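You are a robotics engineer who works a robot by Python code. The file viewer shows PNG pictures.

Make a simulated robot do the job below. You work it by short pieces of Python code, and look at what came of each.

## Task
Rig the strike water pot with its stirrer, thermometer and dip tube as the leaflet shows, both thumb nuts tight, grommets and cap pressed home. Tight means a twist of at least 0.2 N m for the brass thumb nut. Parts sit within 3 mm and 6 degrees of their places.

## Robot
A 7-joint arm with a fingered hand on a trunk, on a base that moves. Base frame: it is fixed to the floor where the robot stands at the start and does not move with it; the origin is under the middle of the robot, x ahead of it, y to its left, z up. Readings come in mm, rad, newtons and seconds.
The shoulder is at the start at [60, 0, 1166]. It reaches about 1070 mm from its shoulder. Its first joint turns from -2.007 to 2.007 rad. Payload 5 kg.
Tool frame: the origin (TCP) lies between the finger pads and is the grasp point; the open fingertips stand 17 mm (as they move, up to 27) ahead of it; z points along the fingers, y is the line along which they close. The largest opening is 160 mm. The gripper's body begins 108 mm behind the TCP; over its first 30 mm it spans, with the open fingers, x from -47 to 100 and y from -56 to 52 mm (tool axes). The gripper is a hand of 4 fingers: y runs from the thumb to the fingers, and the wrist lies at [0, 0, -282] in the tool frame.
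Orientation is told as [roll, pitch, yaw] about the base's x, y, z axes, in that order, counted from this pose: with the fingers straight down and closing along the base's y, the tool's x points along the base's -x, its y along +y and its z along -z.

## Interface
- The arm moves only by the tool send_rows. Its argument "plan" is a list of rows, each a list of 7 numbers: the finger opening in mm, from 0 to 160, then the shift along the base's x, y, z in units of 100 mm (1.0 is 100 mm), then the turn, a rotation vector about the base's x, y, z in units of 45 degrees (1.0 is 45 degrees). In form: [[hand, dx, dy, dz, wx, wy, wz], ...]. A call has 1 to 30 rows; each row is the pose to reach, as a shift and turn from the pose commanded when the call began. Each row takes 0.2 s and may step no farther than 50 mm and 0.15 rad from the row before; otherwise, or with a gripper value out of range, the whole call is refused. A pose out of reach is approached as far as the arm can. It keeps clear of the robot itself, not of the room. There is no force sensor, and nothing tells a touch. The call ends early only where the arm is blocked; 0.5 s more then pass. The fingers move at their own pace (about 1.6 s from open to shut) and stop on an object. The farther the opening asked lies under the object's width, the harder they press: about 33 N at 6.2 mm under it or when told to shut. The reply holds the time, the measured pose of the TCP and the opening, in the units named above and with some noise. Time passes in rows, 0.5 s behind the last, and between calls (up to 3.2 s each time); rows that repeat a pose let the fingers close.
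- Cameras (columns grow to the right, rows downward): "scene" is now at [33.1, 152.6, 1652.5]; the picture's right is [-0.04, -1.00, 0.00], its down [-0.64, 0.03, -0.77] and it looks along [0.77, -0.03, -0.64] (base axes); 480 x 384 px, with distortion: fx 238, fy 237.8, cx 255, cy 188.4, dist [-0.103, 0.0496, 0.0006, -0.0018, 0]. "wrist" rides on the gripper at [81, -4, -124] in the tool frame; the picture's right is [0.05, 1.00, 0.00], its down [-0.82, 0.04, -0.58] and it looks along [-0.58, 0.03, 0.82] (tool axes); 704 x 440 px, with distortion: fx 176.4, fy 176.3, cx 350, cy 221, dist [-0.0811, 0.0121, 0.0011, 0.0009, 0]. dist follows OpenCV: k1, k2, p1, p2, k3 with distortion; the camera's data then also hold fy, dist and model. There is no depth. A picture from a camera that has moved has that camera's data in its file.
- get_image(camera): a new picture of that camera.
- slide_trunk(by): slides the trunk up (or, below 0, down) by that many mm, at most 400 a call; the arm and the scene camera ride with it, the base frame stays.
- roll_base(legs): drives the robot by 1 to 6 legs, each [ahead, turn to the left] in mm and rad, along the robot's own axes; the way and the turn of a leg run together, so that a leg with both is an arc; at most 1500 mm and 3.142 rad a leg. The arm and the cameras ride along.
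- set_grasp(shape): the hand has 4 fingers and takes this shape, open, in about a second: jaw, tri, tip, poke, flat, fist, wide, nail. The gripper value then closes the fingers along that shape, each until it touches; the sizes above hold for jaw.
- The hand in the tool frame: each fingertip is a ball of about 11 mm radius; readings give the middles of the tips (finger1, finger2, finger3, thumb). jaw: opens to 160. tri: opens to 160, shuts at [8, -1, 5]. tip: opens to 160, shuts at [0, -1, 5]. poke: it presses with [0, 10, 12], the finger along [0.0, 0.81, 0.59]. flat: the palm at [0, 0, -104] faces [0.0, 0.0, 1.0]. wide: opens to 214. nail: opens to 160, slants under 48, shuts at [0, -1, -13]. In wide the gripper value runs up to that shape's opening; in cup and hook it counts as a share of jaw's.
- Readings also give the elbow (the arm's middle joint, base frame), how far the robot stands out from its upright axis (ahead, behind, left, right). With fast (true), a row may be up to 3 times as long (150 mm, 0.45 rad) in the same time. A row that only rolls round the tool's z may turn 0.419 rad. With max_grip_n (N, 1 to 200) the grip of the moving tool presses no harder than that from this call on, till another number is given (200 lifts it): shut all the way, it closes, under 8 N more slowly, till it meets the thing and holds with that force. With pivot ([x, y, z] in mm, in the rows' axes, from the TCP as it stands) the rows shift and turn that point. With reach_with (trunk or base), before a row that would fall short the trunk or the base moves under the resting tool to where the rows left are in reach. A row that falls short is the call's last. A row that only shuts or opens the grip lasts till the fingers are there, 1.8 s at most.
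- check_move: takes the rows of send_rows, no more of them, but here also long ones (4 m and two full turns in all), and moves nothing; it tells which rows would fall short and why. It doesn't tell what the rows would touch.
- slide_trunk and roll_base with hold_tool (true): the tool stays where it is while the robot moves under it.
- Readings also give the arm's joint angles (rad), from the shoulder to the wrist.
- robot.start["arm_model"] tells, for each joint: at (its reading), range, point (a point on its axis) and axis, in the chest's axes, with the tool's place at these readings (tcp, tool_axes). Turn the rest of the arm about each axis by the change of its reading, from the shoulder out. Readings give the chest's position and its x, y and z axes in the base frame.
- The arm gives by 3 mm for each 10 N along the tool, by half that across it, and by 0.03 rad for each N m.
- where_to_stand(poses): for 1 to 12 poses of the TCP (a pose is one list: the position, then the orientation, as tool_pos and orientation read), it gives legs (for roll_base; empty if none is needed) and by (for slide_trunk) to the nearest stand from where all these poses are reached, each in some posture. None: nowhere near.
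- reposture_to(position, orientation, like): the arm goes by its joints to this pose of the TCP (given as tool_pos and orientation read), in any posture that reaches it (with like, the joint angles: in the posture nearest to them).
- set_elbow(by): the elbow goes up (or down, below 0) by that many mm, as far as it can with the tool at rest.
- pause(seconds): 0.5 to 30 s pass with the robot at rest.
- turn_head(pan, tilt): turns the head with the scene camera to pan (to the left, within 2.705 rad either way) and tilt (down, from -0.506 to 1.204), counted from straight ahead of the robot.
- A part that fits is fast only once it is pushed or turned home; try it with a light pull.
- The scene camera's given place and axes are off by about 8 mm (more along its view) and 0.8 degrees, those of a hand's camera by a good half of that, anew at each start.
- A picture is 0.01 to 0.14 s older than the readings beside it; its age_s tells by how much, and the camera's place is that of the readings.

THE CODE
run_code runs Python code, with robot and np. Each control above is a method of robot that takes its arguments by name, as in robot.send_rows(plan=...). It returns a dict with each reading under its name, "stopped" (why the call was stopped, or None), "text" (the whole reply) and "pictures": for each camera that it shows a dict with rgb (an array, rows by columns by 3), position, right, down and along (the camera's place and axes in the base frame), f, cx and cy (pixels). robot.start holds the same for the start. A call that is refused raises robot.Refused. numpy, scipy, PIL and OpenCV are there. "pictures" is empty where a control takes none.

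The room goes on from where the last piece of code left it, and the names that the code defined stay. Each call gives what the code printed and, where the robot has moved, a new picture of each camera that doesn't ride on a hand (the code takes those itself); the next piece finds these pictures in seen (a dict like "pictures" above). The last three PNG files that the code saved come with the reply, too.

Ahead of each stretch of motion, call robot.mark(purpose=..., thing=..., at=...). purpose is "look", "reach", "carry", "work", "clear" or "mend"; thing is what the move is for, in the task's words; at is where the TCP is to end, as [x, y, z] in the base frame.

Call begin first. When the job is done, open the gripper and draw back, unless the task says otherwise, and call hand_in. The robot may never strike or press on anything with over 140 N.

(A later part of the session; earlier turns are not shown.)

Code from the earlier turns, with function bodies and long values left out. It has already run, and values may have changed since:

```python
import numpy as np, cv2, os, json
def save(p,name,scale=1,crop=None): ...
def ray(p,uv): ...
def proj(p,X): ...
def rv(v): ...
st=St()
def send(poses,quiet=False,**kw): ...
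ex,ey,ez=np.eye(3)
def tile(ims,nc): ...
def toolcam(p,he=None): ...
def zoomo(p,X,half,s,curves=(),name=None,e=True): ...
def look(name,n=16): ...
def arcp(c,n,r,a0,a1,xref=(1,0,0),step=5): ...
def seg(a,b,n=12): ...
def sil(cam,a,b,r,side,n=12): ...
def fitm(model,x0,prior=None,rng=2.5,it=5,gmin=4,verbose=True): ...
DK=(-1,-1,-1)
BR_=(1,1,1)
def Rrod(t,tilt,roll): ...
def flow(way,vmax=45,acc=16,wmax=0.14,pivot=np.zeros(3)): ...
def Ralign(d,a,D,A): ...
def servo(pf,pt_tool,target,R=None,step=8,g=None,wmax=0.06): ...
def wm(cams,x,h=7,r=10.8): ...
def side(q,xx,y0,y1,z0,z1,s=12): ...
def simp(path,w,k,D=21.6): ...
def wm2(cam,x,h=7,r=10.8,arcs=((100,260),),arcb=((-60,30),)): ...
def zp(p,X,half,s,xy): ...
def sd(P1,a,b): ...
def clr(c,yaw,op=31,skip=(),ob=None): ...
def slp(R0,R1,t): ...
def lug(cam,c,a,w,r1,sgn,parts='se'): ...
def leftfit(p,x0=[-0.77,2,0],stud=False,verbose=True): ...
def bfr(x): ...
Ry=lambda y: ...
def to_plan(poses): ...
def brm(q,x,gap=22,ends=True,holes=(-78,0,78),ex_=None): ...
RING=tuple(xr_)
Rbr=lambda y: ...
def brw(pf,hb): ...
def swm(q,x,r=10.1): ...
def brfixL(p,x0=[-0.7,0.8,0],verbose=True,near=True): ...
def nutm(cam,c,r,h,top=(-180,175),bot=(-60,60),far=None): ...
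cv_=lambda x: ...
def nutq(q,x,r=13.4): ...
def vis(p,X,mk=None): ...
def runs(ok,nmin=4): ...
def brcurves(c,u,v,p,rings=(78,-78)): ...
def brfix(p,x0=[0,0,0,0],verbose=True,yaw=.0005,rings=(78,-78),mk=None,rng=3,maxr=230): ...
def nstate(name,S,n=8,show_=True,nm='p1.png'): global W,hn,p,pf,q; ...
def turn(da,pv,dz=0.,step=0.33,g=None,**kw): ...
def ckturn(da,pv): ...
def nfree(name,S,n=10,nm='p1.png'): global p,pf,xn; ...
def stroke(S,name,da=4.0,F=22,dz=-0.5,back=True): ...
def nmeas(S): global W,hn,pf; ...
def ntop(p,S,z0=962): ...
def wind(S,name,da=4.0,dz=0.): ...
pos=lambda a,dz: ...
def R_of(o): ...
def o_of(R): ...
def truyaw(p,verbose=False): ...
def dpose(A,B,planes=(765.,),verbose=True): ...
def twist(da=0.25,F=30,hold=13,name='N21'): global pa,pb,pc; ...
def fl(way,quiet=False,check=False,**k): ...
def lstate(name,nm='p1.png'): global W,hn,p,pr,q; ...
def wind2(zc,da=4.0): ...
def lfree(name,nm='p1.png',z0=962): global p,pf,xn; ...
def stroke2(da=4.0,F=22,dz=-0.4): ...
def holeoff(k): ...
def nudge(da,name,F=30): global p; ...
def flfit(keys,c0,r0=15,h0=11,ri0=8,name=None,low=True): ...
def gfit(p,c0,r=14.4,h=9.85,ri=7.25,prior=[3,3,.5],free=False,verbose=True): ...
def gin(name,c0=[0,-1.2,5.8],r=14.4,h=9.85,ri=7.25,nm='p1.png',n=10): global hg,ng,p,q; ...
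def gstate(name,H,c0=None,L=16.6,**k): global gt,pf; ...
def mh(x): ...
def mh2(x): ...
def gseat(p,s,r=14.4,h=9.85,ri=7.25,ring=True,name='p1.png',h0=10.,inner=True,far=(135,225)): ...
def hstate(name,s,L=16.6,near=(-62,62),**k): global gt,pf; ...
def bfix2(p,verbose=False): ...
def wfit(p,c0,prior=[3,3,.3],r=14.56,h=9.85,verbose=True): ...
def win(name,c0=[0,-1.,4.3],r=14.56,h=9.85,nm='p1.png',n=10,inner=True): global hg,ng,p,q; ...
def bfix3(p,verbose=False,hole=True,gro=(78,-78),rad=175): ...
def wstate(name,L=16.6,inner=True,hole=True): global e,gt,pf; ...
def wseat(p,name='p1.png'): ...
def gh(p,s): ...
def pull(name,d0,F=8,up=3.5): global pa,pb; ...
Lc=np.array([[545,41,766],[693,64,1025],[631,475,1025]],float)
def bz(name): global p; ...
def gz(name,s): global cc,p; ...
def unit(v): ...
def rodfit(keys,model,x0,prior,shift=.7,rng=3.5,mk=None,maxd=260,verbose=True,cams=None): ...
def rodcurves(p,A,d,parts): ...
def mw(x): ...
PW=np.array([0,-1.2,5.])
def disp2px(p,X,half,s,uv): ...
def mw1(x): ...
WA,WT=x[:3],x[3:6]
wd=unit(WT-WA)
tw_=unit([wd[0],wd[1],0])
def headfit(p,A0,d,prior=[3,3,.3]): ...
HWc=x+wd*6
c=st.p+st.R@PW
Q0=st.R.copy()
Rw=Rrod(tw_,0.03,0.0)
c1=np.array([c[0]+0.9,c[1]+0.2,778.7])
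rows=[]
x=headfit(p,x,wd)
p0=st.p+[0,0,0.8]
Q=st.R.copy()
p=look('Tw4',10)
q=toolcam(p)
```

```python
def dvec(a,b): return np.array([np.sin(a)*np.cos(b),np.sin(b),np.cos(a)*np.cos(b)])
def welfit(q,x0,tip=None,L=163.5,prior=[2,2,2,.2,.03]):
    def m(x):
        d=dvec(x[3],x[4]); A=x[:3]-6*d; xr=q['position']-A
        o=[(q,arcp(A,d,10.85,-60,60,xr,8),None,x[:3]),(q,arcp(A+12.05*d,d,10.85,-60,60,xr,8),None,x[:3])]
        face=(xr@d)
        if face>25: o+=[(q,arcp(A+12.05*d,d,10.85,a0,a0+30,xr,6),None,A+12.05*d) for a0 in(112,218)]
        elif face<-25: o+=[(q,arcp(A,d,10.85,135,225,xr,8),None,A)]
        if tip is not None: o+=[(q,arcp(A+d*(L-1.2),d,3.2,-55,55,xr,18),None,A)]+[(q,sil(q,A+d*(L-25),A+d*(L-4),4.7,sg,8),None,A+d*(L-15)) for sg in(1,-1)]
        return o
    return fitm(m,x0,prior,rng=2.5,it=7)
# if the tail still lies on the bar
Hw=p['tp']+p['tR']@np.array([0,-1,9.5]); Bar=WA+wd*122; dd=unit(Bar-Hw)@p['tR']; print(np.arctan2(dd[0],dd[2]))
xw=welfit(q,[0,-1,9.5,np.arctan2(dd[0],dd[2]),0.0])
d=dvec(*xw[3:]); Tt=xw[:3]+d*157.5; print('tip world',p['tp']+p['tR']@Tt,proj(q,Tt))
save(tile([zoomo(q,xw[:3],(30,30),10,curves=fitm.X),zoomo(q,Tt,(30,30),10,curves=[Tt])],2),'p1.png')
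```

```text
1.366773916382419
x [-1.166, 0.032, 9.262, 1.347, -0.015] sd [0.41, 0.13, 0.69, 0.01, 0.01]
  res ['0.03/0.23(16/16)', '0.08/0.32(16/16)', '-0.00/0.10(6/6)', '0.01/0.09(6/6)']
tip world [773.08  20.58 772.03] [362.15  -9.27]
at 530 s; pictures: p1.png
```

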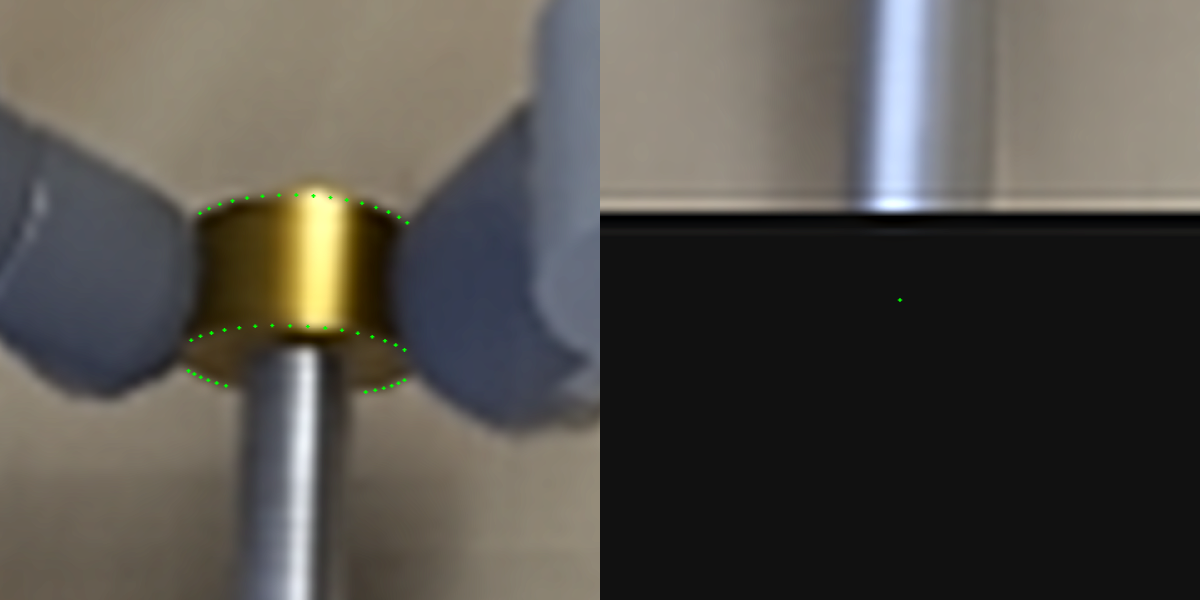

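```python
PH=np.array([-1.,-0.5,9.3]); H0=st.p+st.R@PH; az0=np.arctan2(tw_[1],tw_[0]); el0=0.2
T00=H0+157*np.array([np.cos(el0)*tw_[0],np.cos(el0)*tw_[1],-np.sin(el0)]); print(T00)
def warc(el):
    u=(el-el0)/(np.pi/2-el0); az=az0+(np.pi/2-az0)*min(1,u*1.3); t=np.array([np.cos(az),np.sin(az),0])
    T=T00+np.array([40*min(1,u*1.3),0,-3*min(1,u*6)]); H=T-157*(np.cos(el)*t-np.sin(el)*ez)
    return H,Rrod(t,0.03-0.36*u,0)
robot.mark(purpose='carry',thing='thermowell, raise it upright',at=[813,15,930])
fl([(*warc(e),None) for e in(0.42,0.65,0.87)],vmax=22,acc=8,pivot=PH,check=True)
p=look('Tw5',10); print(st.last['fingertips']); q=toolcam(p)
xw=welfit(q,[-1,0,9.3,np.pi/2-0.87+0.36*0.49-0.03,0.0]); d=dvec(*xw[3:]); Tt=xw[:3]+d*157.5; print('tip world',p['tp']+p['tR']@Tt,proj(q,Tt))
save(tile([zoomo(q,xw[:3],(30,30),10,curves=fitm.X),zoomo(q,Tt,(30,30),10,curves=[Tt])],2),'p1.png')
```

```text
[773.69  20.85 769.98]
t 531.3 pos [815.7, -75.6, 897.9] ori [-0.003, -0.15, -1.428] w 16.4 err [2.4  1.42 1.86] stopped None q [-0.51, 0.737, -0.583, 1.782, 0.136, 0.836, -0.668]
Tw5 tool [816.07 -75.53 897.66] -cmd [2.77 1.49 1.63] rot err [-0.  0.  0.] w 16.4
[[30.3, 94.5, 3.0], [0.2, 18.6, 5.8], [-30.0, 95.0, 5.4], [0.2, -20.3, 4.0]]
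x [-0.818, 2.115, 4.85, 0.827, 0.043] sd [0.59, 0.67, 1.23, 0.03, 0.02]
  res ['-0.13/0.38(11/16)', '-0.04/0.26(15/16)']
tip world [810.59  21.76 770.33] [365.86  72.33]
at 531 s; pictures: scene, p1.png
```

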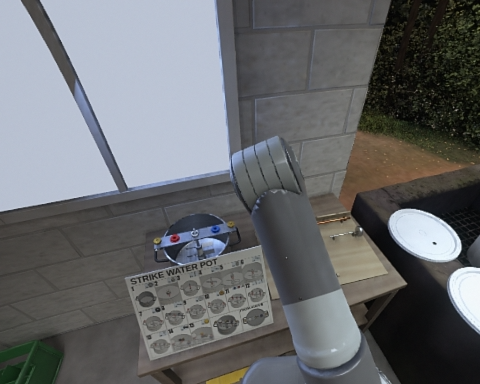

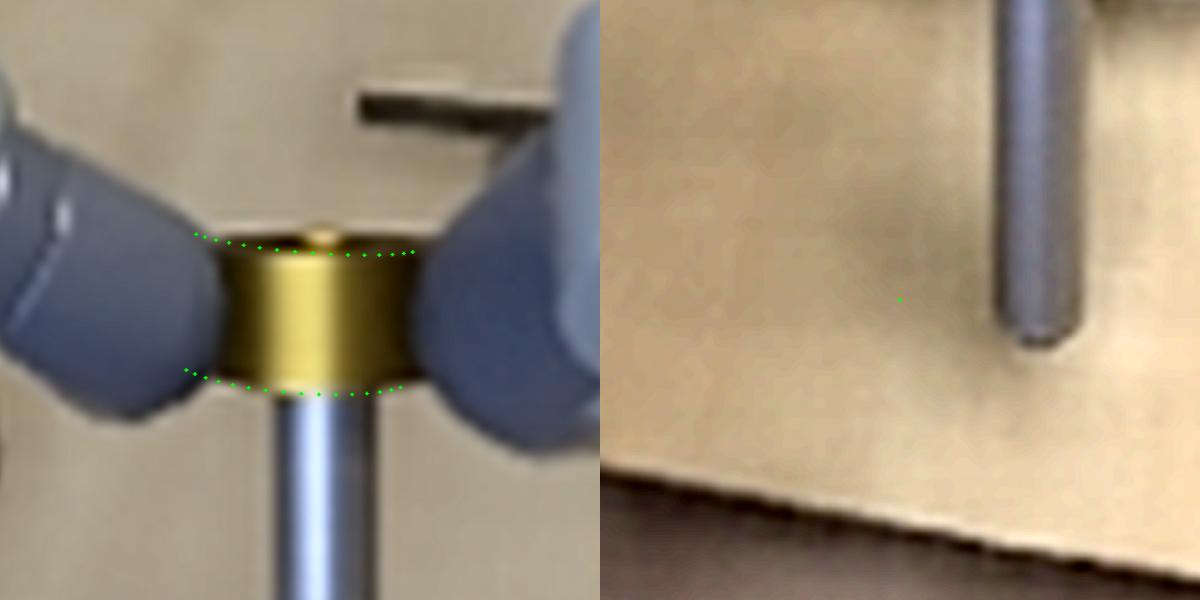

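```python
def tipinit(q,c,uv,L=157.5):
    D=ray(q,np.array([uv],float))[0]; D=D/np.linalg.norm(D); o=q['position']-c; b=o@D; t=-b+np.sqrt(b*b-o@o+L*L); d=unit(o+t*D)
    return np.arctan2(d[0],d[2]),np.arcsin(d[1])
def welfit(q,x0,L=163.5,prior=[1.5,.7,1.5,.05,.03]):
    def m(x):
        d=dvec(x[3],x[4]); A=x[:3]-6*d; xr=q['position']-A
        o=[(q,arcp(A+12.05*d,d,10.85,-55,55,xr,8),None,x[:3])]
        o+=[(q,arcp(A,d,10.85,-55,55,xr,8),None,x[:3])] if abs(face)>25 else [(q,arcp(A,d,10.85,-25,25,xr,8),None,x[:3])]
        if face<-25: o+=[(q,arcp(A,d,10.85,130,230,xr,8),None,A)]
        o+=[(q,sil(q,A+d*(L-45),A+d*(L-4),4.7,sg,12),None,A+d*(L-15)) for sg in(1,-1)]
        o+=[(q,arcp(A+d*(L-1.),d,3.0,-50,50,xr,20),None,A)]
        return o
    d0=dvec(*x0[3:]); face=(q['position']-np.array(x0[:3]))@d0
    return fitm(m,x0,prior,rng=2.,it=7)
c=np.array([-2.8,-0.3,8.3]); ab=tipinit(q,c,(352.4,68.3)); xw=welfit(q,np.r_[c,ab]); d=dvec(*xw[3:]); Tt=xw[:3]+d*157.5; print('tip world',p['tp']+p['tR']@Tt,'dir',p['tR']@d)
save(tile([zoomo(q,xw[:3],(30,30),10,curves=fitm.X),zoomo(q,Tt,(30,30),10,curves=fitm.X)],2),'p1.png')
```

```text
x [-1.887, -0.24, 7.218, 0.857, -0.039] sd [0.54, 0.28, 1.0, 0.01, 0.0]
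  res ['-0.02/0.16(14/14)', '0.03/0.11(5/7)', '-0.15/0.06(12/12)', '-0.16/0.25(12/12)', '-0.00/0.14(6/6)']
tip world [795.16  21.76 771.16] dir [-0.13  0.64 -0.76]
at 531 s; pictures: p1.png
```

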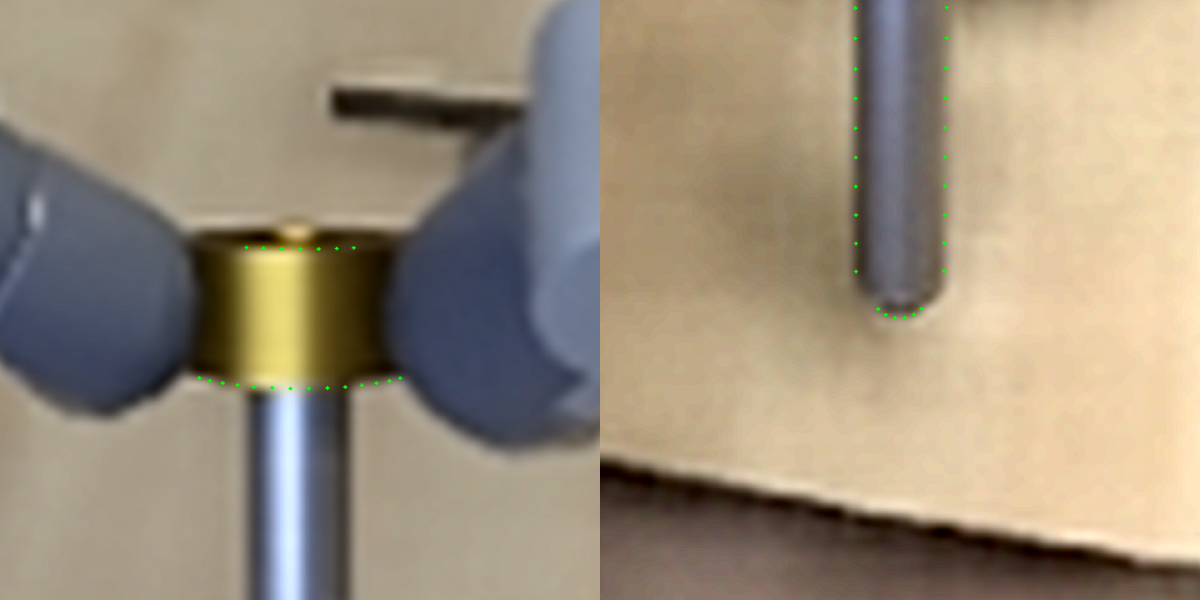

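```python
PH=np.array([-2.5,-0.3,7.5])
He,Re=warc(np.pi/2)
fl([(*warc(e),None) for e in(1.1,1.33)]+[(He+[0,-12,6],Re,None),(He+[3,-8,40],Re,None)],vmax=24,acc=8,pivot=PH,check=True)
p=look('Tw6',10); print(st.last['fingertips']); q=toolcam(p)
zoomo(q,np.array([40,0,80.]),(90,100),4,name='p1.png'); print(proj(q,np.array([40,0,80.])))
```

```text
t 533.2 pos [817.5, 18.4, 972.2] ori [-0.003, -0.329, -1.569] w 16.5 err [0.51 0.75 1.93] stopped None q [-0.899, 0.754, -0.808, 1.686, -0.063, 1.108, -0.311]
Tw6 tool [817.7   19.18 972.48] -cmd [0.71 1.54 2.22] rot err [-0.  0.  0.] w 16.5
[[30.1, 93.9, 3.3], [0.2, 18.6, 5.8], [-30.0, 95.0, 5.4], [1.0, -21.7, 4.0]]
[353.6  147.95]
at 533 s; pictures: scene, p1.png
```

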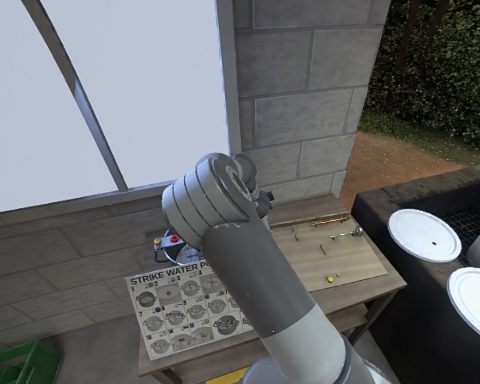

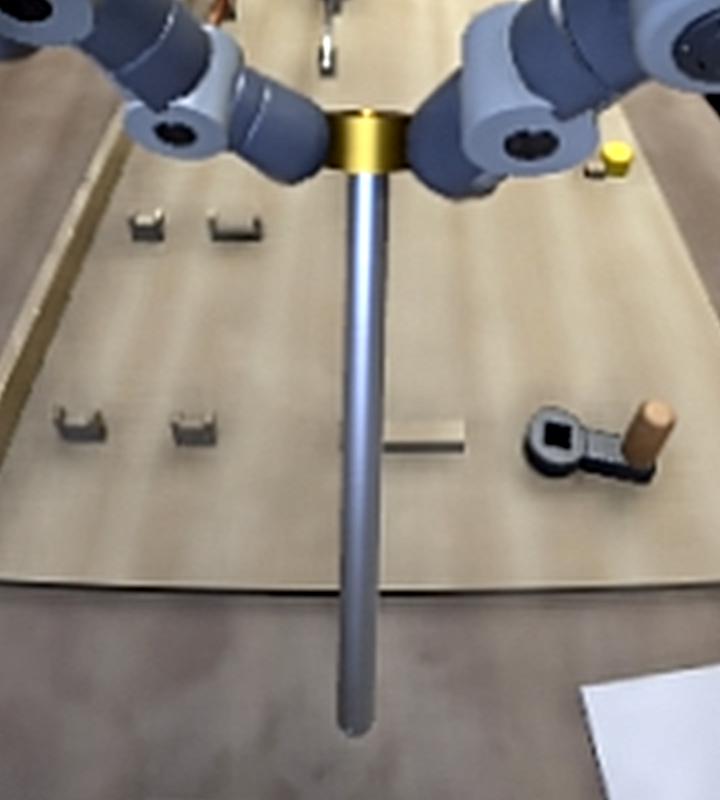

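```python
uv=disp2px(q,np.array([40,0,80.]),(90,100),4,(355,732)); c=np.array([-2.3,-0.3,7.6]); xw=welfit(q,np.r_[c,tipinit(q,c,uv)]); d=dvec(*xw[3:]); Tt=xw[:3]+d*157.5; print('tip world',p['tp']+p['tR']@Tt,'dir',p['tR']@d)
save(tile([zoomo(q,xw[:3],(30,30),10,curves=fitm.X),zoomo(q,Tt,(30,30),10,curves=fitm.X)],2),'p1.png')
print([ (j['range']) for j in robot.start['arm_model']['joints']] if 'joints' in robot.start['arm_model'] else robot.start['arm_model'])
GRt=np.array([828.4,371.3,953.])
for az in(1.75,2.0,2.3,2.6,3.0):
    th=np.array([np.cos(az),np.sin(az),0]); Q=Ralign(d,ex,-ez,th); tp=GRt+[0,0,15]-Q@Tt; w_=tp-282*Q[:,2]
    print(az,np.round(tp),np.round(w_),round(np.linalg.norm(w_-[259,-15,1166])),robot.check_move(plan=to_plan([(np.array([830,60,1120.]),slp(st.R,Q,.4),0),(tp,Q,0)]))['text'][:130])
```

```text
x [-2.208, -0.456, 8.178, 0.889, -0.02] sd [0.54, 0.31, 1.01, 0.01, 0.0]
  res ['0.06/0.19(14/14)', '0.09/0.08(5/7)', '-0.07/0.17(12/12)', '-0.21/0.27(12/12)', '0.06/0.17(6/6)']
tip world [813.43  97.98 832.  ] dir [-0.02  0.53 -0.85]
{'at': [0.68312, 0.39043, 0.02827, 1.70868, -0.34907, 1.22522, -2.56005], 'range': [[-1.95477, 1.95477], [-0.31416, 2.70526], [-2.56563, 2.56563], [0.03491, 2.56563], [-2.86234, 2.86234], [-2.86234, 2.86234], [-3.00197, 3.00197]], 'point': [[60.0, 0.1, -99.9], [59.9, 0.1, 0.1], [94.2, -27.8, 107.4], [203.2, -115.0, 342.8], [305.2, -193.3, 313.6], [488.9, -333.2, 178.9], [489.0, -333.1, 108.9]], 'axis': [[0.0, -0.0001, -1.0], [0.6312, 0.7756, 0.0], [0.2951, -0.2401, 0.9248], [0.6106, 0.7919, 0.0108], [0.6874, -0.5232, -0.5038], [0.7241, 0.476, -0.4991], [0.0011, 0.0006, -1.0]], 'slides': [False, False, False, False, False, False, False], 'tcp': [489.3, -333.0, -102.8], 'tool_axes': [[-1.0, 0.0, -0.0011], [0.0, 1.0, 0.0006], [0.0011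, 0.0006, -1.0]]}
1.75 [ 827.  379. 1129.] [ 779.  593. 1307.] 812 would fall short: row 2 (row 2: joint 6 at its end (1 is at the shoulder); short by 40.0 mm and 0.052 rad; no clear posture reache
2.0 [ 825.  378. 1129.] [ 726.  574. 1307.] 764 every row is in reach
fingertips at the last pose, as now bent (base frame): [[904.0, 435.0, 1106.0], [844.0, 383.0, 1127.0], [921
2.3 [ 823.  377. 1129.] [ 671.  534. 1307.] 701 every row is in reach
fingertips at the last pose, as now bent (base frame): [[882.0, 454.0, 1106.0], [841.0, 387.0, 1127.0], [909
2.6 [ 822.  375. 1129.] [ 630.  481. 1307.] 635 every row is in reach
fingertips at the last pose, as now bent (base frame): [[856.0, 466.0, 1106.0], [836.0, 390.0, 1127.0], [889
3.0 [ 821.  373. 1129.] [ 603.  395. 1307.] 553 every row is in reach
fingertips at the last pose, as now bent (base frame): [[817.0, 469.0, 1106.0], [828.0, 391.0, 1127.0], [855
at 533 s; pictures: scene, p1.png
```

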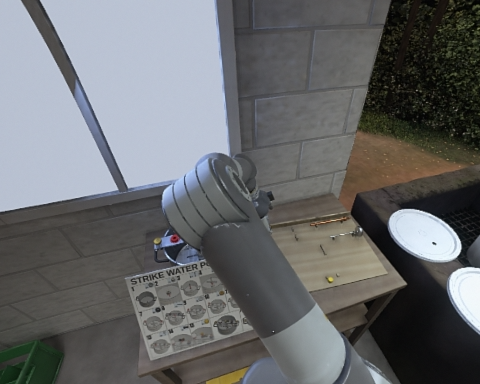

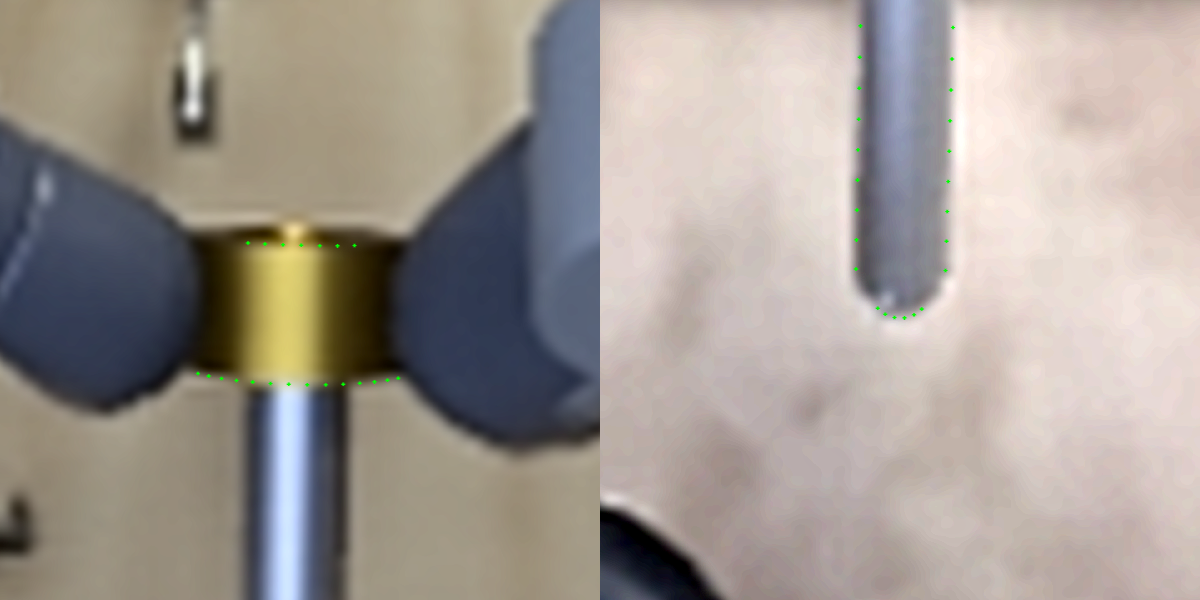

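```python
th=np.array([np.cos(2.3),np.sin(2.3),0]); Q=Ralign(d,ex,-ez,th); PH=xw[:3].copy(); Q0=st.R.copy()
way=[([821,25,1065],slp(Q0,Q,.25),None),([836,105,1150],slp(Q0,Q,.7),None),([833,280,1160],Q,None),(GRt+[-1.5,-1,157.5+17],Q,None)]
rows=flow(way,vmax=42,acc=12,pivot=PH)
box=np.array([[x_,y_,z_] for x_ in(-47,100) for y_ in(-56,52) for z_ in(-108,-138)]+[[97,-4,-124]])
def leafclear(X):
    X=np.atleast_2d(X); U=unit(Lc[1]-Lc[2]); W_=unit((Lc[0]-Lc[1])-U*((Lc[0]-Lc[1])@U)); r=X-Lc[2]
    u=np.clip(r@U,0,416); w=np.clip(r@W_,0,300); return np.linalg.norm(r-np.outer(u,U)-np.outer(w,W_),axis=1).min()
for P_,R_,_ in rows: print(np.round(P_+R_@Tt),round(leafclear(P_+box@R_.T)),round((P_+box@R_.T)[:,2].min()))
robot.mark(purpose='carry',thing='thermowell, into the red grommet',at=[823,377,968])
fl(way,vmax=42,acc=12,pivot=PH,check=True)
p=look('Tw7',14); q=toolcam(p); zoomo(p,GRt+[0,0,10],(70,60),7,name='p1.png',curves=[p['tp']+p['tR']@Tt]); save(p['rgb'][::-1,::-1],'p2.png')
```

```text
[813.  94. 844.] 81 1053
[812.  91. 871.] 87 1077
[812.  89. 907.] 103 1108
[814.  90. 940.] 120 1134
[820. 102. 969.] 138 1155
[826. 121. 991.] 148 1167
[829. 148. 997.] 145 1165
[ 830.  183. 1000.] 143 1163
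[ 831.  218. 1001.] 140 1160
[ 832.  254. 1002.] 136 1156
[ 833.  292. 1002.] 133 1152
[830. 330. 990.] 123 1140
[828. 357. 977.] 111 1127
[827. 370. 970.] 105 1120
t 536.5 pos [821.8, 378.1, 1132.2] ori [0.027, -0.888, -0.844] w 16.5 err [-0.08  1.89  1.25] stopped None q [-1.468, 0.967, -0.899, 1.119, -0.644, 1.527, -0.375]
Tw7 tool [ 822.25  378.42 1132.63] -cmd [0.37 2.21 1.68] rot err [-0.    0.   -0.01] w 16.5
at 536 s; pictures: scene, p1.png, p2.png
```

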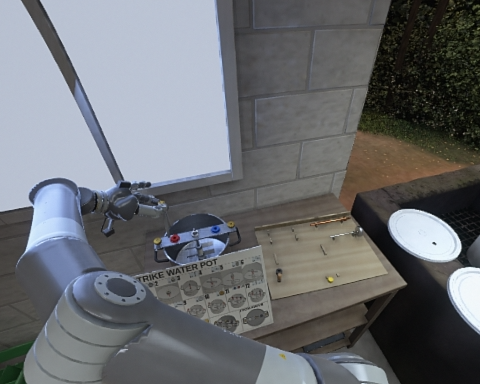

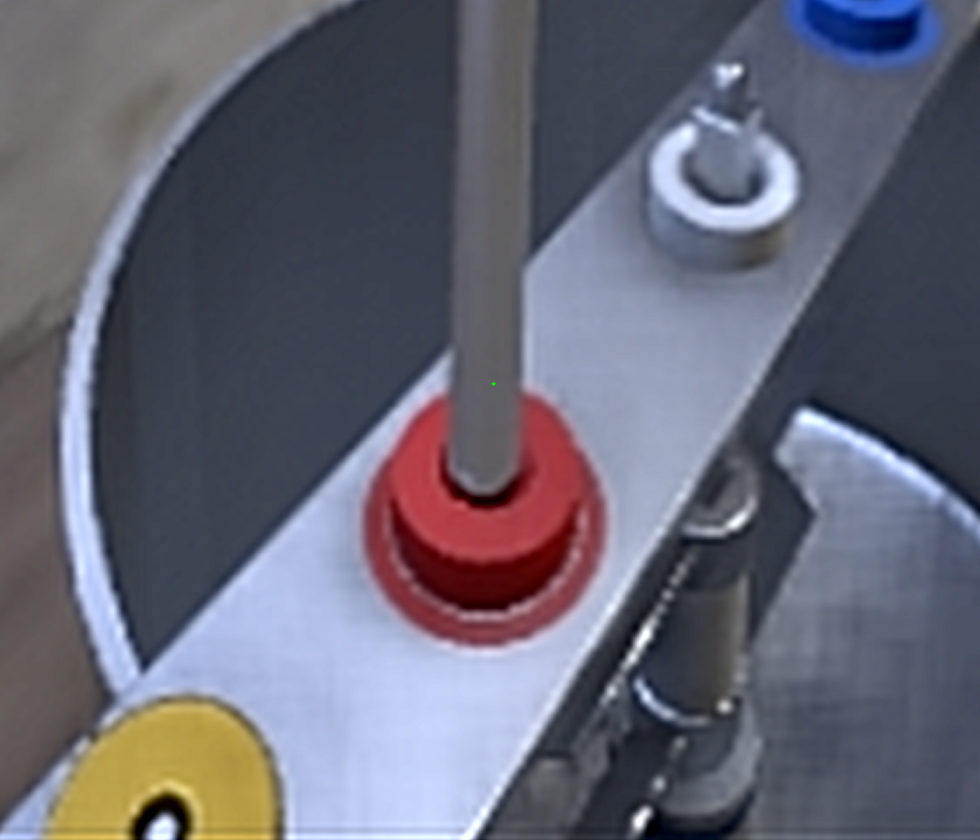

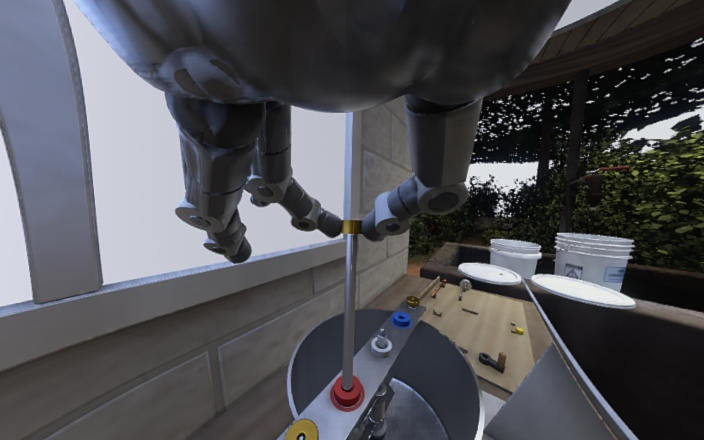

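```python
uv=disp2px(p,GRt+[0,0,10],(70,60),7,(483,490)); c=xw[:3]; xw=welfit(q,np.r_[c,tipinit(q,c,uv)]); d=dvec(*xw[3:]); Tt=xw[:3]+d*157.5; print('tip world',p['tp']+p['tR']@Tt,'dir',p['tR']@d); X1=fitm.X
def grofit(p,G0,hide=(150,210)):
    def m(x):
        g=x[:3]; xr=p['position']-g
        return [(p,arcp(g,ez,14.35,-90,90,xr,8),None,g),(p,arcp(g-ez*9.8,ez,RING[1],-90,90,xr,8),None,g-ez*9.8),(p,arcp(g,ez,14.35,112,142,xr,8),None,g),(p,arcp(g,ez,14.35,218,248,xr,8),None,g)]
    return fitm(m,G0,[3,3,.4],rng=3,it=7)
g=grofit(p,GRt); print('tip-grommet',p['tp']+p['tR']@Tt-g)
save(tile([zoomo(q,xw[:3],(30,30),10,curves=X1),zoomo(q,Tt,(30,30),10,curves=X1),zoomo(p,g,(30,30),10,curves=fitm.X)],3)[:, :1600],'p1.png')
save(zoomo(seen['scene'],GRt+[0,0,70],(40,50),10,curves=[seg(p['tp']+p['tR']@xw[:3],p['tp']+p['tR']@Tt,8)]),'p2.png')
```

```text
x [-2.212, -0.422, 8.935, 1.008, -0.017] sd [0.49, 0.41, 0.92, 0.01, 0.0]
  res ['0.04/0.17(14/14)', '0.11/0.07(7/7)', '-0.25/0.22(12/12)', '-0.38/0.26(12/12)', '0.06/0.26(6/6)']
tip world [815.01 385.73 972.31] dir [-0.08  0.09 -0.99]
x [828.938, 371.248, 953.515] sd [0.19, 0.18, 0.34]
  res ['-0.06/0.16(20/23)', '-0.04/0.13(23/23)', '-0.23/0.03(4/4)', '-0.05/0.06(4/4)']
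tip-grommet [-13.92  14.48  18.8 ]
at 536 s; pictures: p1.png, p2.png
```

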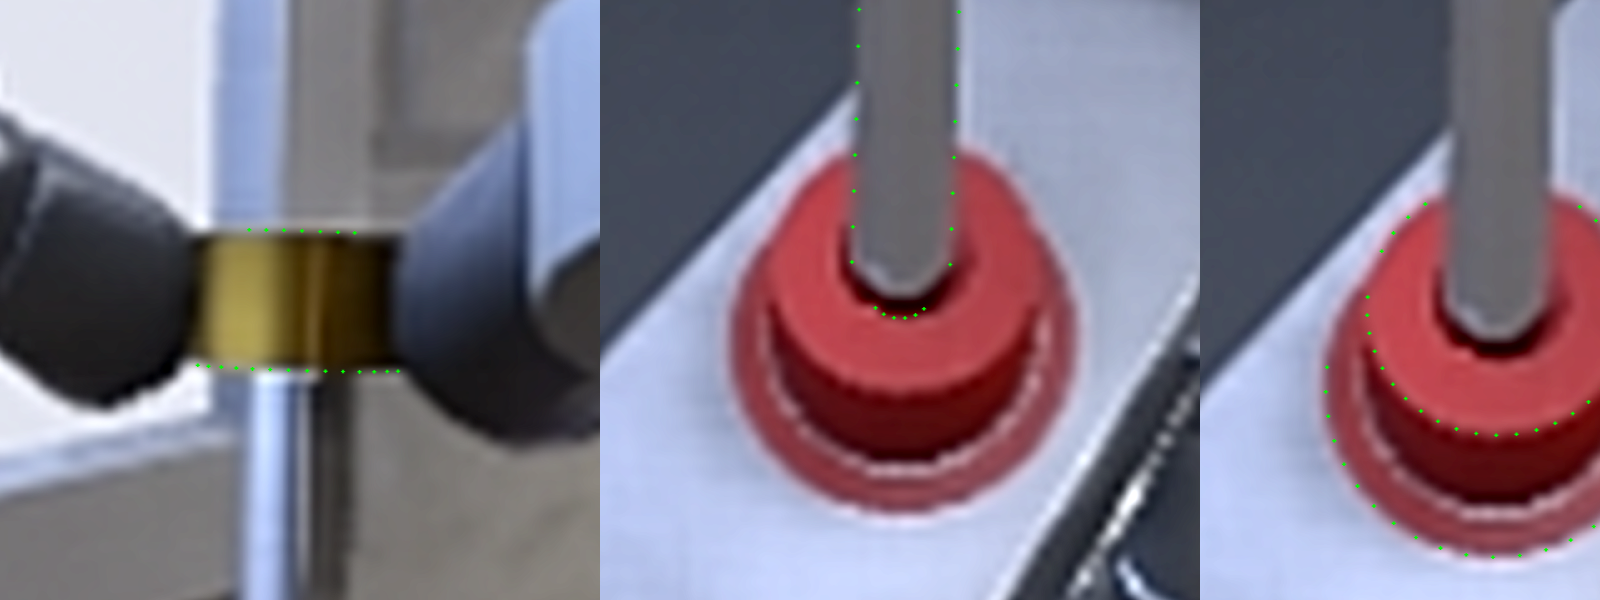

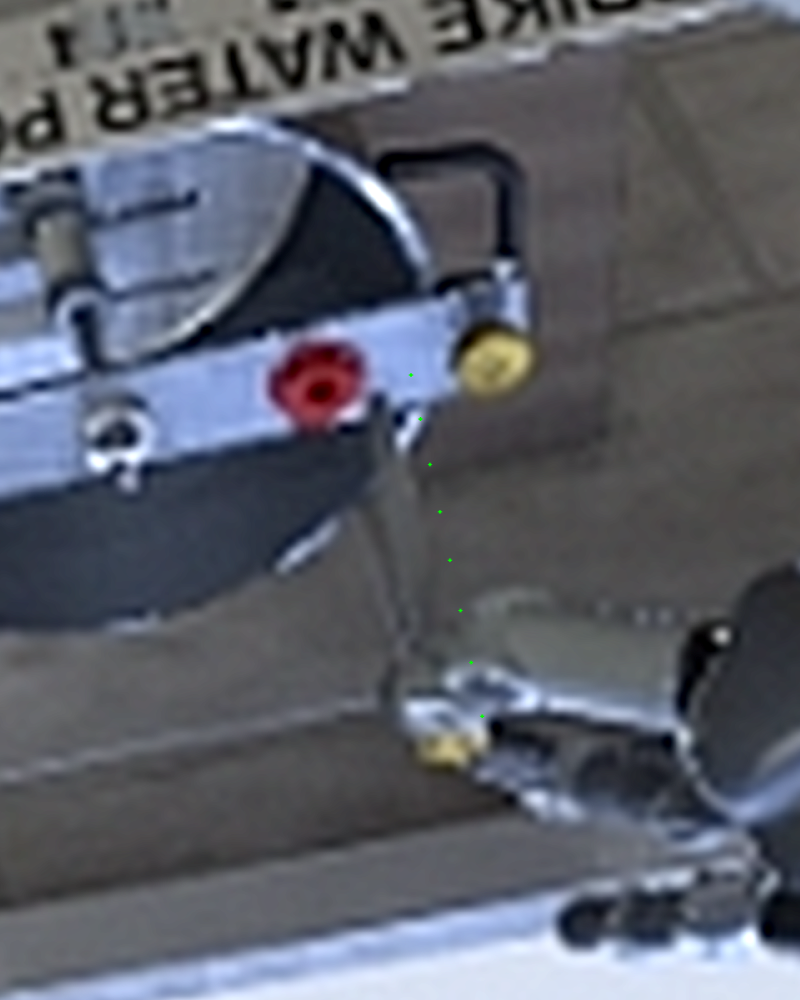

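```python
print(DK,BR_)
def welfit(q,x0,L=163.5,prior=[1.5,.7,1.5,.05,.03],col=None,colT=None,rng=2.):
    def m(x):
        d=dvec(x[3],x[4]); A=x[:3]-6*d; xr=q['position']-A
        o=[(q,arcp(A+12.05*d,d,10.85,-55,55,xr,8),None,x[:3])]
        o+=[(q,arcp(A,d,10.85,-55,55,xr,8),None,x[:3])] if abs(face)>25 else [(q,arcp(A,d,10.85,-25,25,xr,8),None,x[:3])]
        if face<-25: o+=[(q,arcp(A,d,10.85,130,230,xr,8),None,A)]
        o+=[(q,sil(q,A+d*(L-45),A+d*(L-4),4.7,sg,12),col,A+d*(L-15)) for sg in(1,-1)]
        o+=[(q,arcp(A+d*(L-1.),d,3.0,-50,50,xr,20),colT,A)]
        return o
    d0=dvec(*x0[3:]); face=(q['position']-np.array(x0[:3]))@d0
    return fitm(m,x0,prior,rng=rng,it=7)
uv=disp2px(p,GRt+[0,0,10],(70,60),7,(483,482)); c=xw[:3]; xw=welfit(q,np.r_[c,tipinit(q,c,uv)],colT=BR_,rng=1.2); d=dvec(*xw[3:]); Tt=xw[:3]+d*157.5; print('tip-grommet',p['tp']+p['tR']@Tt-g)
d2=dvec(xw[3]+0.015,xw[4]); Q=Ralign(d2,ex,-ez,th)
servo(p,xw[:3]+d2*157.5,g+[0,0,8],R=Q,step=6,wmax=0.035)
p=look('Tw8',14); q=toolcam(p); zoomo(p,g+[0,0,10],(45,40),10,name='p1.png',curves=[p['tp']+p['tR']@(xw[:3]+d2*157.5)])
```

```text
(-1, -1, -1) (1, 1, 1)
x [-2.085, -0.651, 9.448, 1.046, -0.016] sd [0.48, 0.45, 0.9, 0.01, 0.0]
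  res ['0.07/0.19(14/14)', '0.10/0.08(7/7)', '-0.13/0.30(11/12)', '-0.12/0.37(11/12)', '-0.04/0.37(5/6)']
tip-grommet [-17.83  18.51  19.19]
t 538.0 pos [823.4, 378.7, 1122.3] ori [0.028, -1.061, -0.834] w 16.5 err [0.77 2.52 2.16] stopped None q [-1.527, 1.059, -0.949, 1.141, -0.721, 1.501, -0.288]
Tw8 tool [ 823.57  378.97 1122.27] -cmd [0.94 2.79 2.14] rot err [-0.  0. -0.] w 16.5
at 538 s; pictures: scene, p1.png
```

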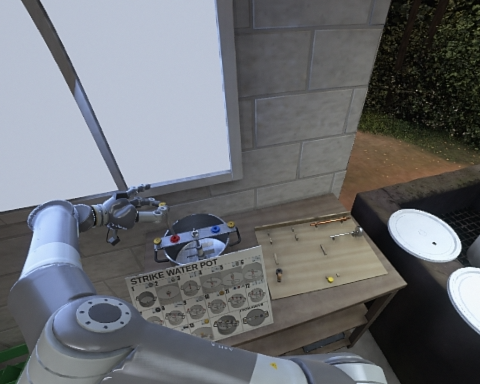

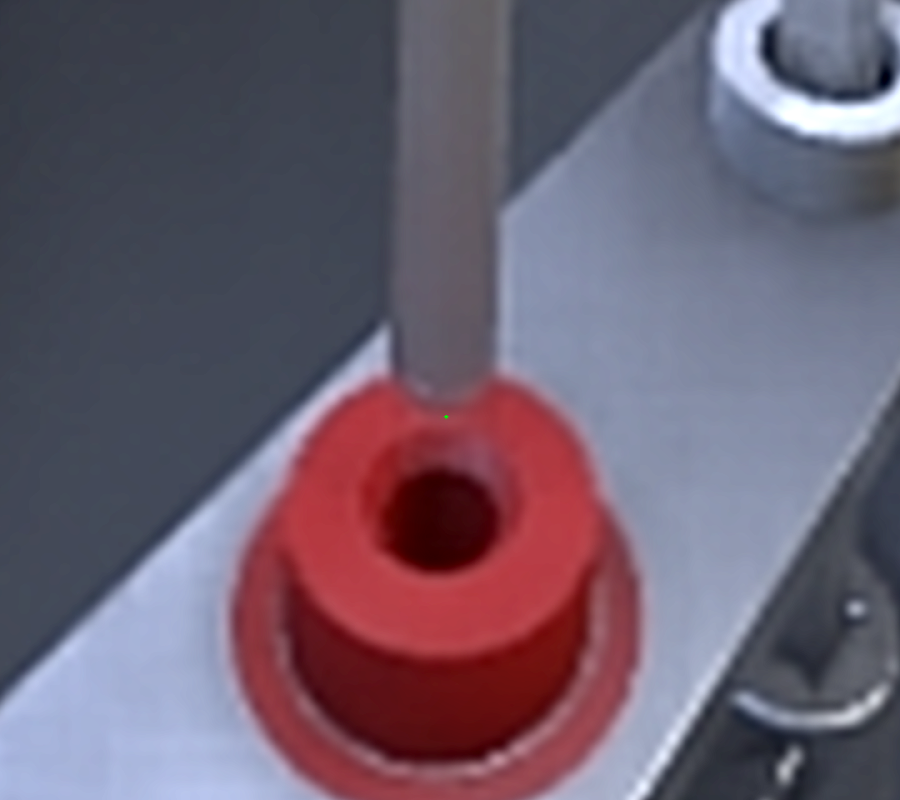

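```python
uv=disp2px(p,g+[0,0,10],(45,40),10,(444,392)); c=np.array([-2.2,-0.5,8.7]); xw=welfit(q,np.r_[c,tipinit(q,c,uv)],colT=(1,-1,-1),rng=2); d=dvec(*xw[3:]); Tt=xw[:3]+d*157.5; X1=fitm.X
g=grofit(p,g); print('tip-grommet',p['tp']+p['tR']@Tt-g,'dir',p['tR']@d)
save(tile([zoomo(q,xw[:3],(25,30),10,curves=X1),zoomo(q,Tt,(25,30),10,curves=X1),zoomo(p,g,(25,30),10,curves=fitm.X)],3),'p1.png')
save(zoomo(seen['scene'],GRt+[0,0,70],(40,50),10)[::-1,::-1],'p2.png')
```

```text
x [-3.024, -0.801, 10.503, 1.052, -0.012] sd [0.52, 0.45, 0.96, 0.01, 0.0]
  res ['0.12/0.35(14/14)', '0.18/0.10(7/7)', '-0.31/0.13(12/12)', '-0.36/0.17(11/12)', '0.04/0.22(6/6)']
x [828.976, 371.813, 954.085] sd [0.19, 0.19, 0.29]
  res ['-0.02/0.23(22/23)', '-0.03/0.09(18/23)', '-0.24/0.04(4/4)', '-0.04/0.06(4/4)']
tip-grommet [ 2.37 -1.82  8.19] dir [ 0.01 -0.   -1.  ]
at 538 s; pictures: p1.png, p2.png
```

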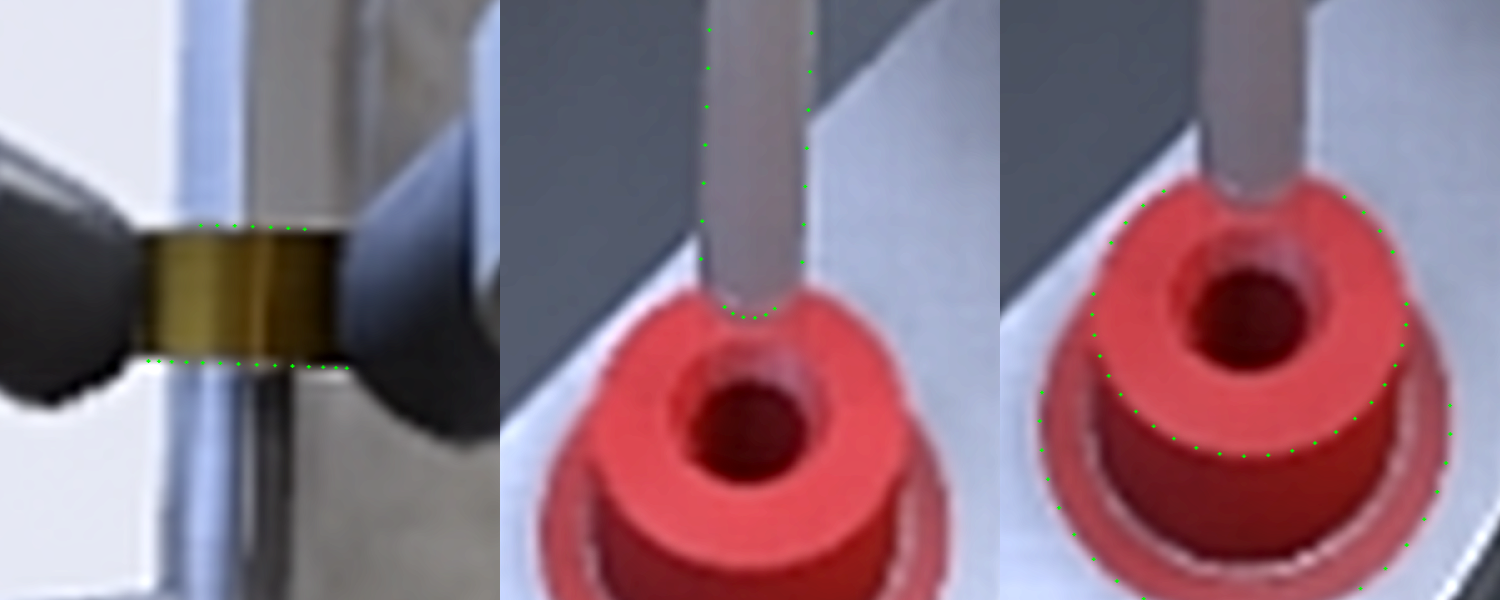

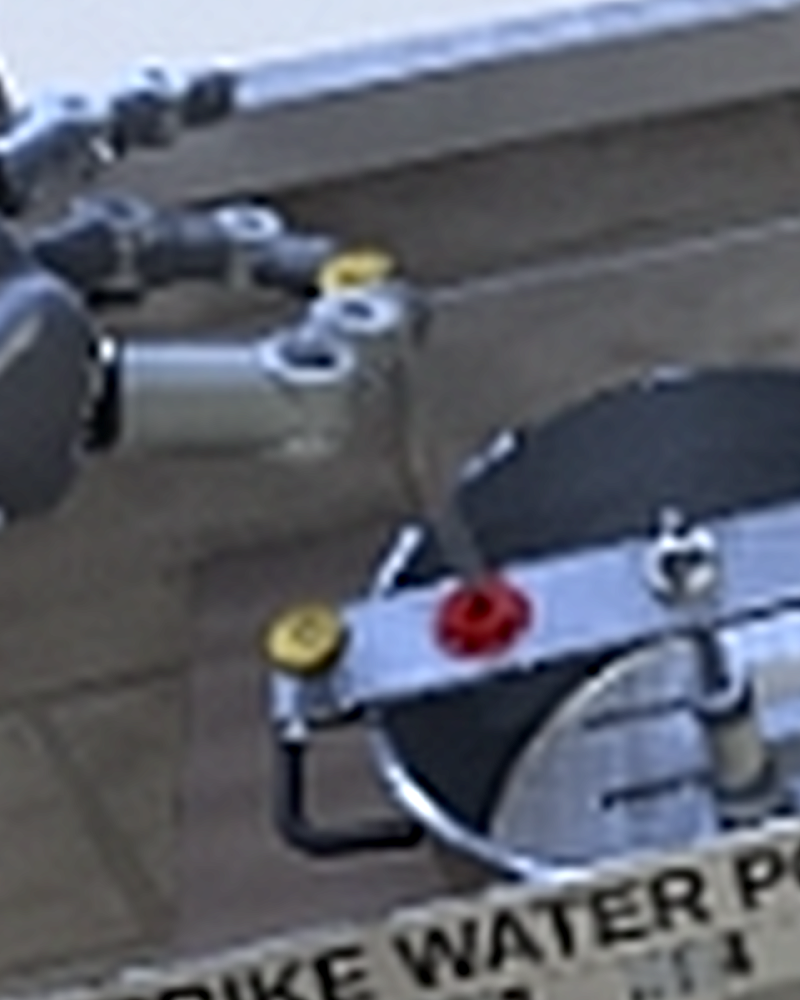

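```python
p0=st.p+[-2.0,1.5,0]; Q=st.R.copy()
send([(p0+[0,0,-d_],Q,0) for d_ in(2,5.5,9,12)])
p=look('Tw9',10); q=toolcam(p); zoomo(p,g+[0,0,5],(45,40),10,name='p1.png',curves=[p['tp']+p['tR']@Tt]); print(p['tp']+p['tR']@Tt-g)
```

```text
t 539.1 pos [820.0, 378.8, 1110.6] ori [0.027, -1.06, -0.833] w 16.5 err [-0.63  1.12  2.46] stopped None q [-1.529, 1.07, -0.942, 1.15, -0.716, 1.491, -0.267]
Tw9 tool [ 821.16  379.61 1110.68] -cmd [0.53 1.94 2.54] rot err [-0.    0.   -0.01] w 16.5
[ 0.05 -1.16 -3.4 ]
at 539 s; pictures: scene, p1.png
```

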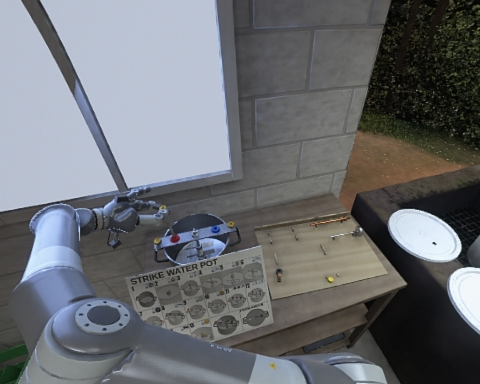

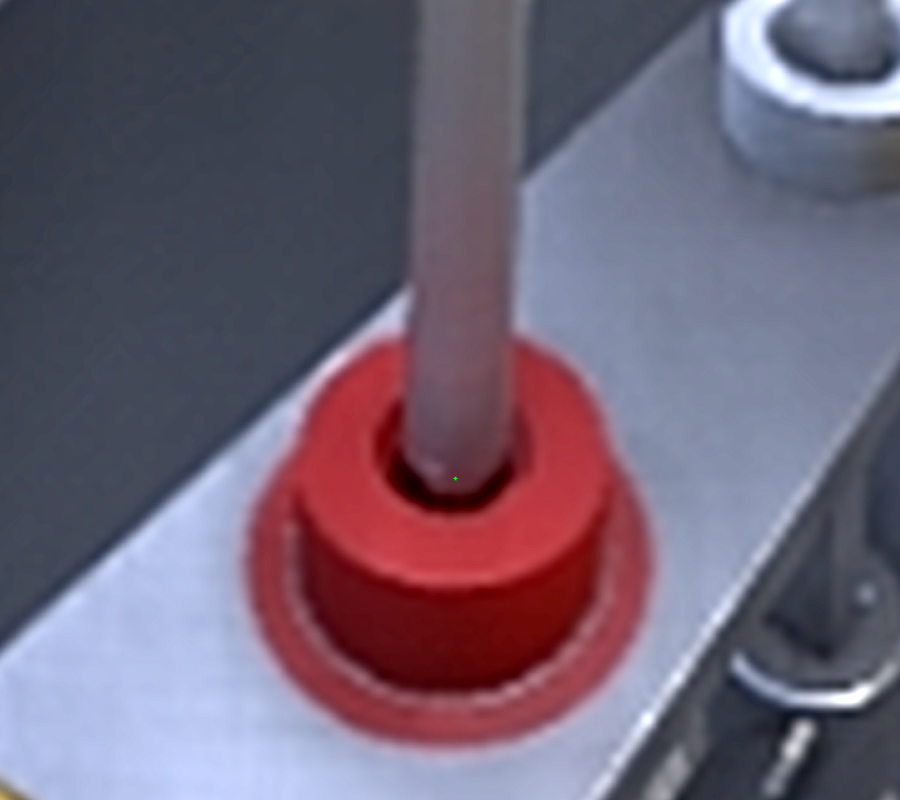

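```python
p0=st.p+[0.1,0.6,0]
send([(p0+[0,0,-d_],Q,0) for d_ in(3,8,15,22)])
p=look('Tw10',10); q=toolcam(p); save(tile([zoomo(p,g+[0,0,5],(40,40),9),zoomo(q,xw[:3],(40,40),9,curves=X1[:2])],2),'p1.png'); print(p['tp']+p['tR']@Tt-g)
```

```text
t 540.4 pos [821.6, 379.4, 1087.9] ori [0.027, -1.06, -0.833] w 16.7 err [0.87 1.12 1.76] stopped None q [-1.525, 1.094, -0.927, 1.161, -0.703, 1.464, -0.23]
Tw10 tool [ 821.83  379.3  1088.31] -cmd [1.1  1.03 2.18] rot err [-0.  0. -0.] w 16.7
[  0.59  -1.48 -25.77]
at 540 s; pictures: scene, p1.png
```

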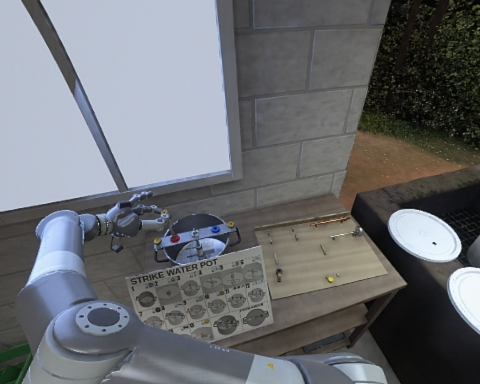

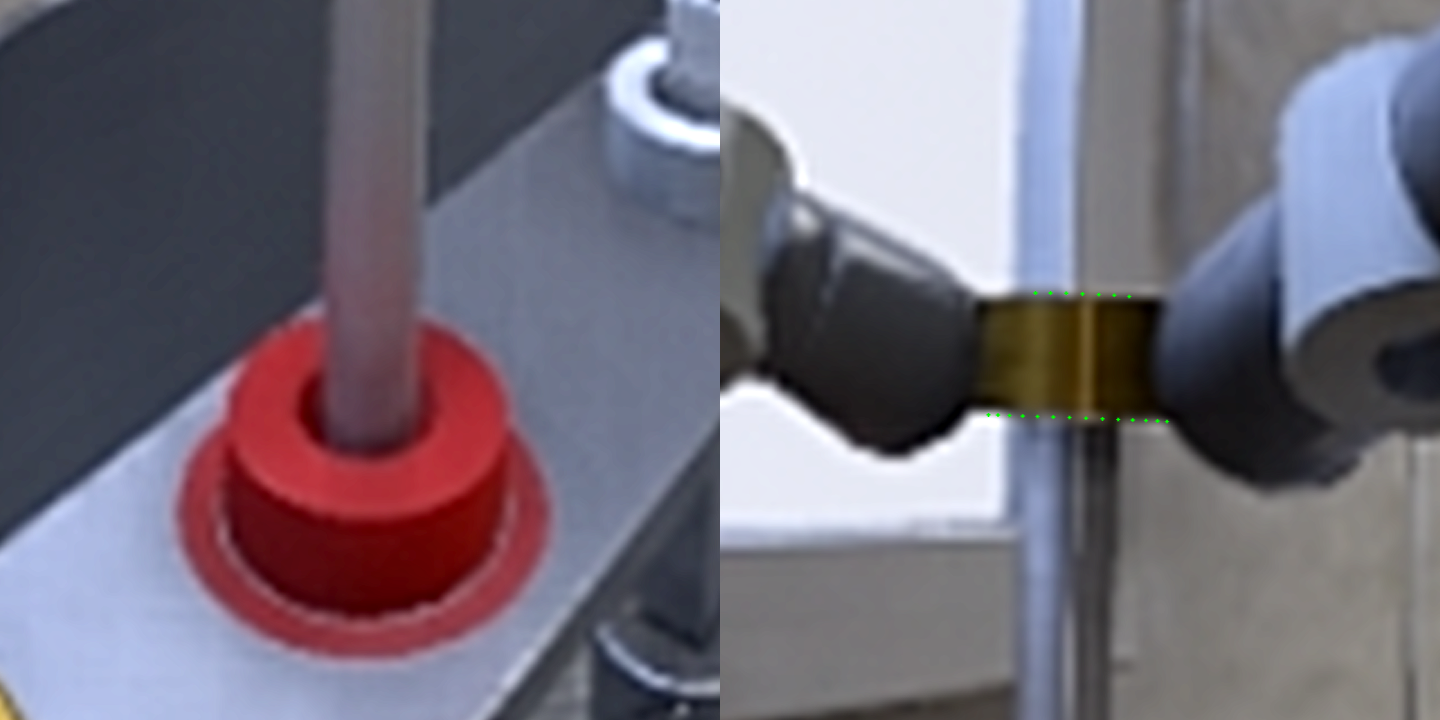

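```python
PP=np.array([0,-0.6,5.]); c=st.p+st.R@PP+[-0.3,0.6,0]; Q0=st.R.copy(); yax=Q0[:,1]
Rh=lambda a:rv(yax*a)@Q0
print(np.degrees(np.arccos(-Rh(0.3)[2,2])))
way=[(c+[0,0,-14],Rh(0.22),None),(c+[0,0,-45],Rh(0.55),None),(c+[0,0,-80],Rh(0.74),None),(c+[0,0,-92],Rh(0.76),None)]
for P_,R_,_ in flow(way,vmax=24,acc=8,wmax=0.1,pivot=PP): print(np.round(P_),round(leafclear(P_+box@R_.T)),round((P_+box@R_.T)[:,2].min()),round(np.linalg.norm(P_-282*R_[:,2]-[259,-15,1166])))
assert -Rh(0.3)[2,2]>-Q0[2,2]
fl(way,vmax=24,acc=8,wmax=0.1,pivot=PP,check=True)
p=look('Tw11',10); q=toolcam(p); zoomo(p,g+[0,0,22],(60,55),8,name='p1.png'); print(st.last['fingertips'])
```

```text
43.602409013191654
[ 821.  378. 1084.] 53 1054 692
[ 821.  378. 1080.] 56 1061 690
[ 821.  378. 1074.] 61 1069 689
[ 821.  378. 1067.] 66 1076 688
[ 821.  378. 1059.] 71 1082 687
[ 822.  378. 1050.] 76 1086 686
[ 822.  377. 1039.] 79 1087 685
[ 822.  377. 1022.] 77 1083 683
[ 822.  377. 1006.] 74 1076 682
[822. 377. 996.] 70 1069 681
t 542.7 pos [823.9, 376.0, 998.5] ori [0.021, -0.303, -0.814] w 17.2 err [ 1.5  -0.77  2.03] stopped None q [-1.154, 0.873, -0.578, 1.236, -0.201, 1.265, -0.51]
Tw11 tool [823.83 376.38 998.1 ] -cmd [ 1.43 -0.39  1.63] rot err [-0. -0. -0.] w 17.2
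[[30.1, 93.9, 3.3], [0.2, 18.6, 5.8], [-30.0, 95.0, 5.4], [-0.8, -20.7, 4.4]]
at 543 s; pictures: scene, p1.png
```

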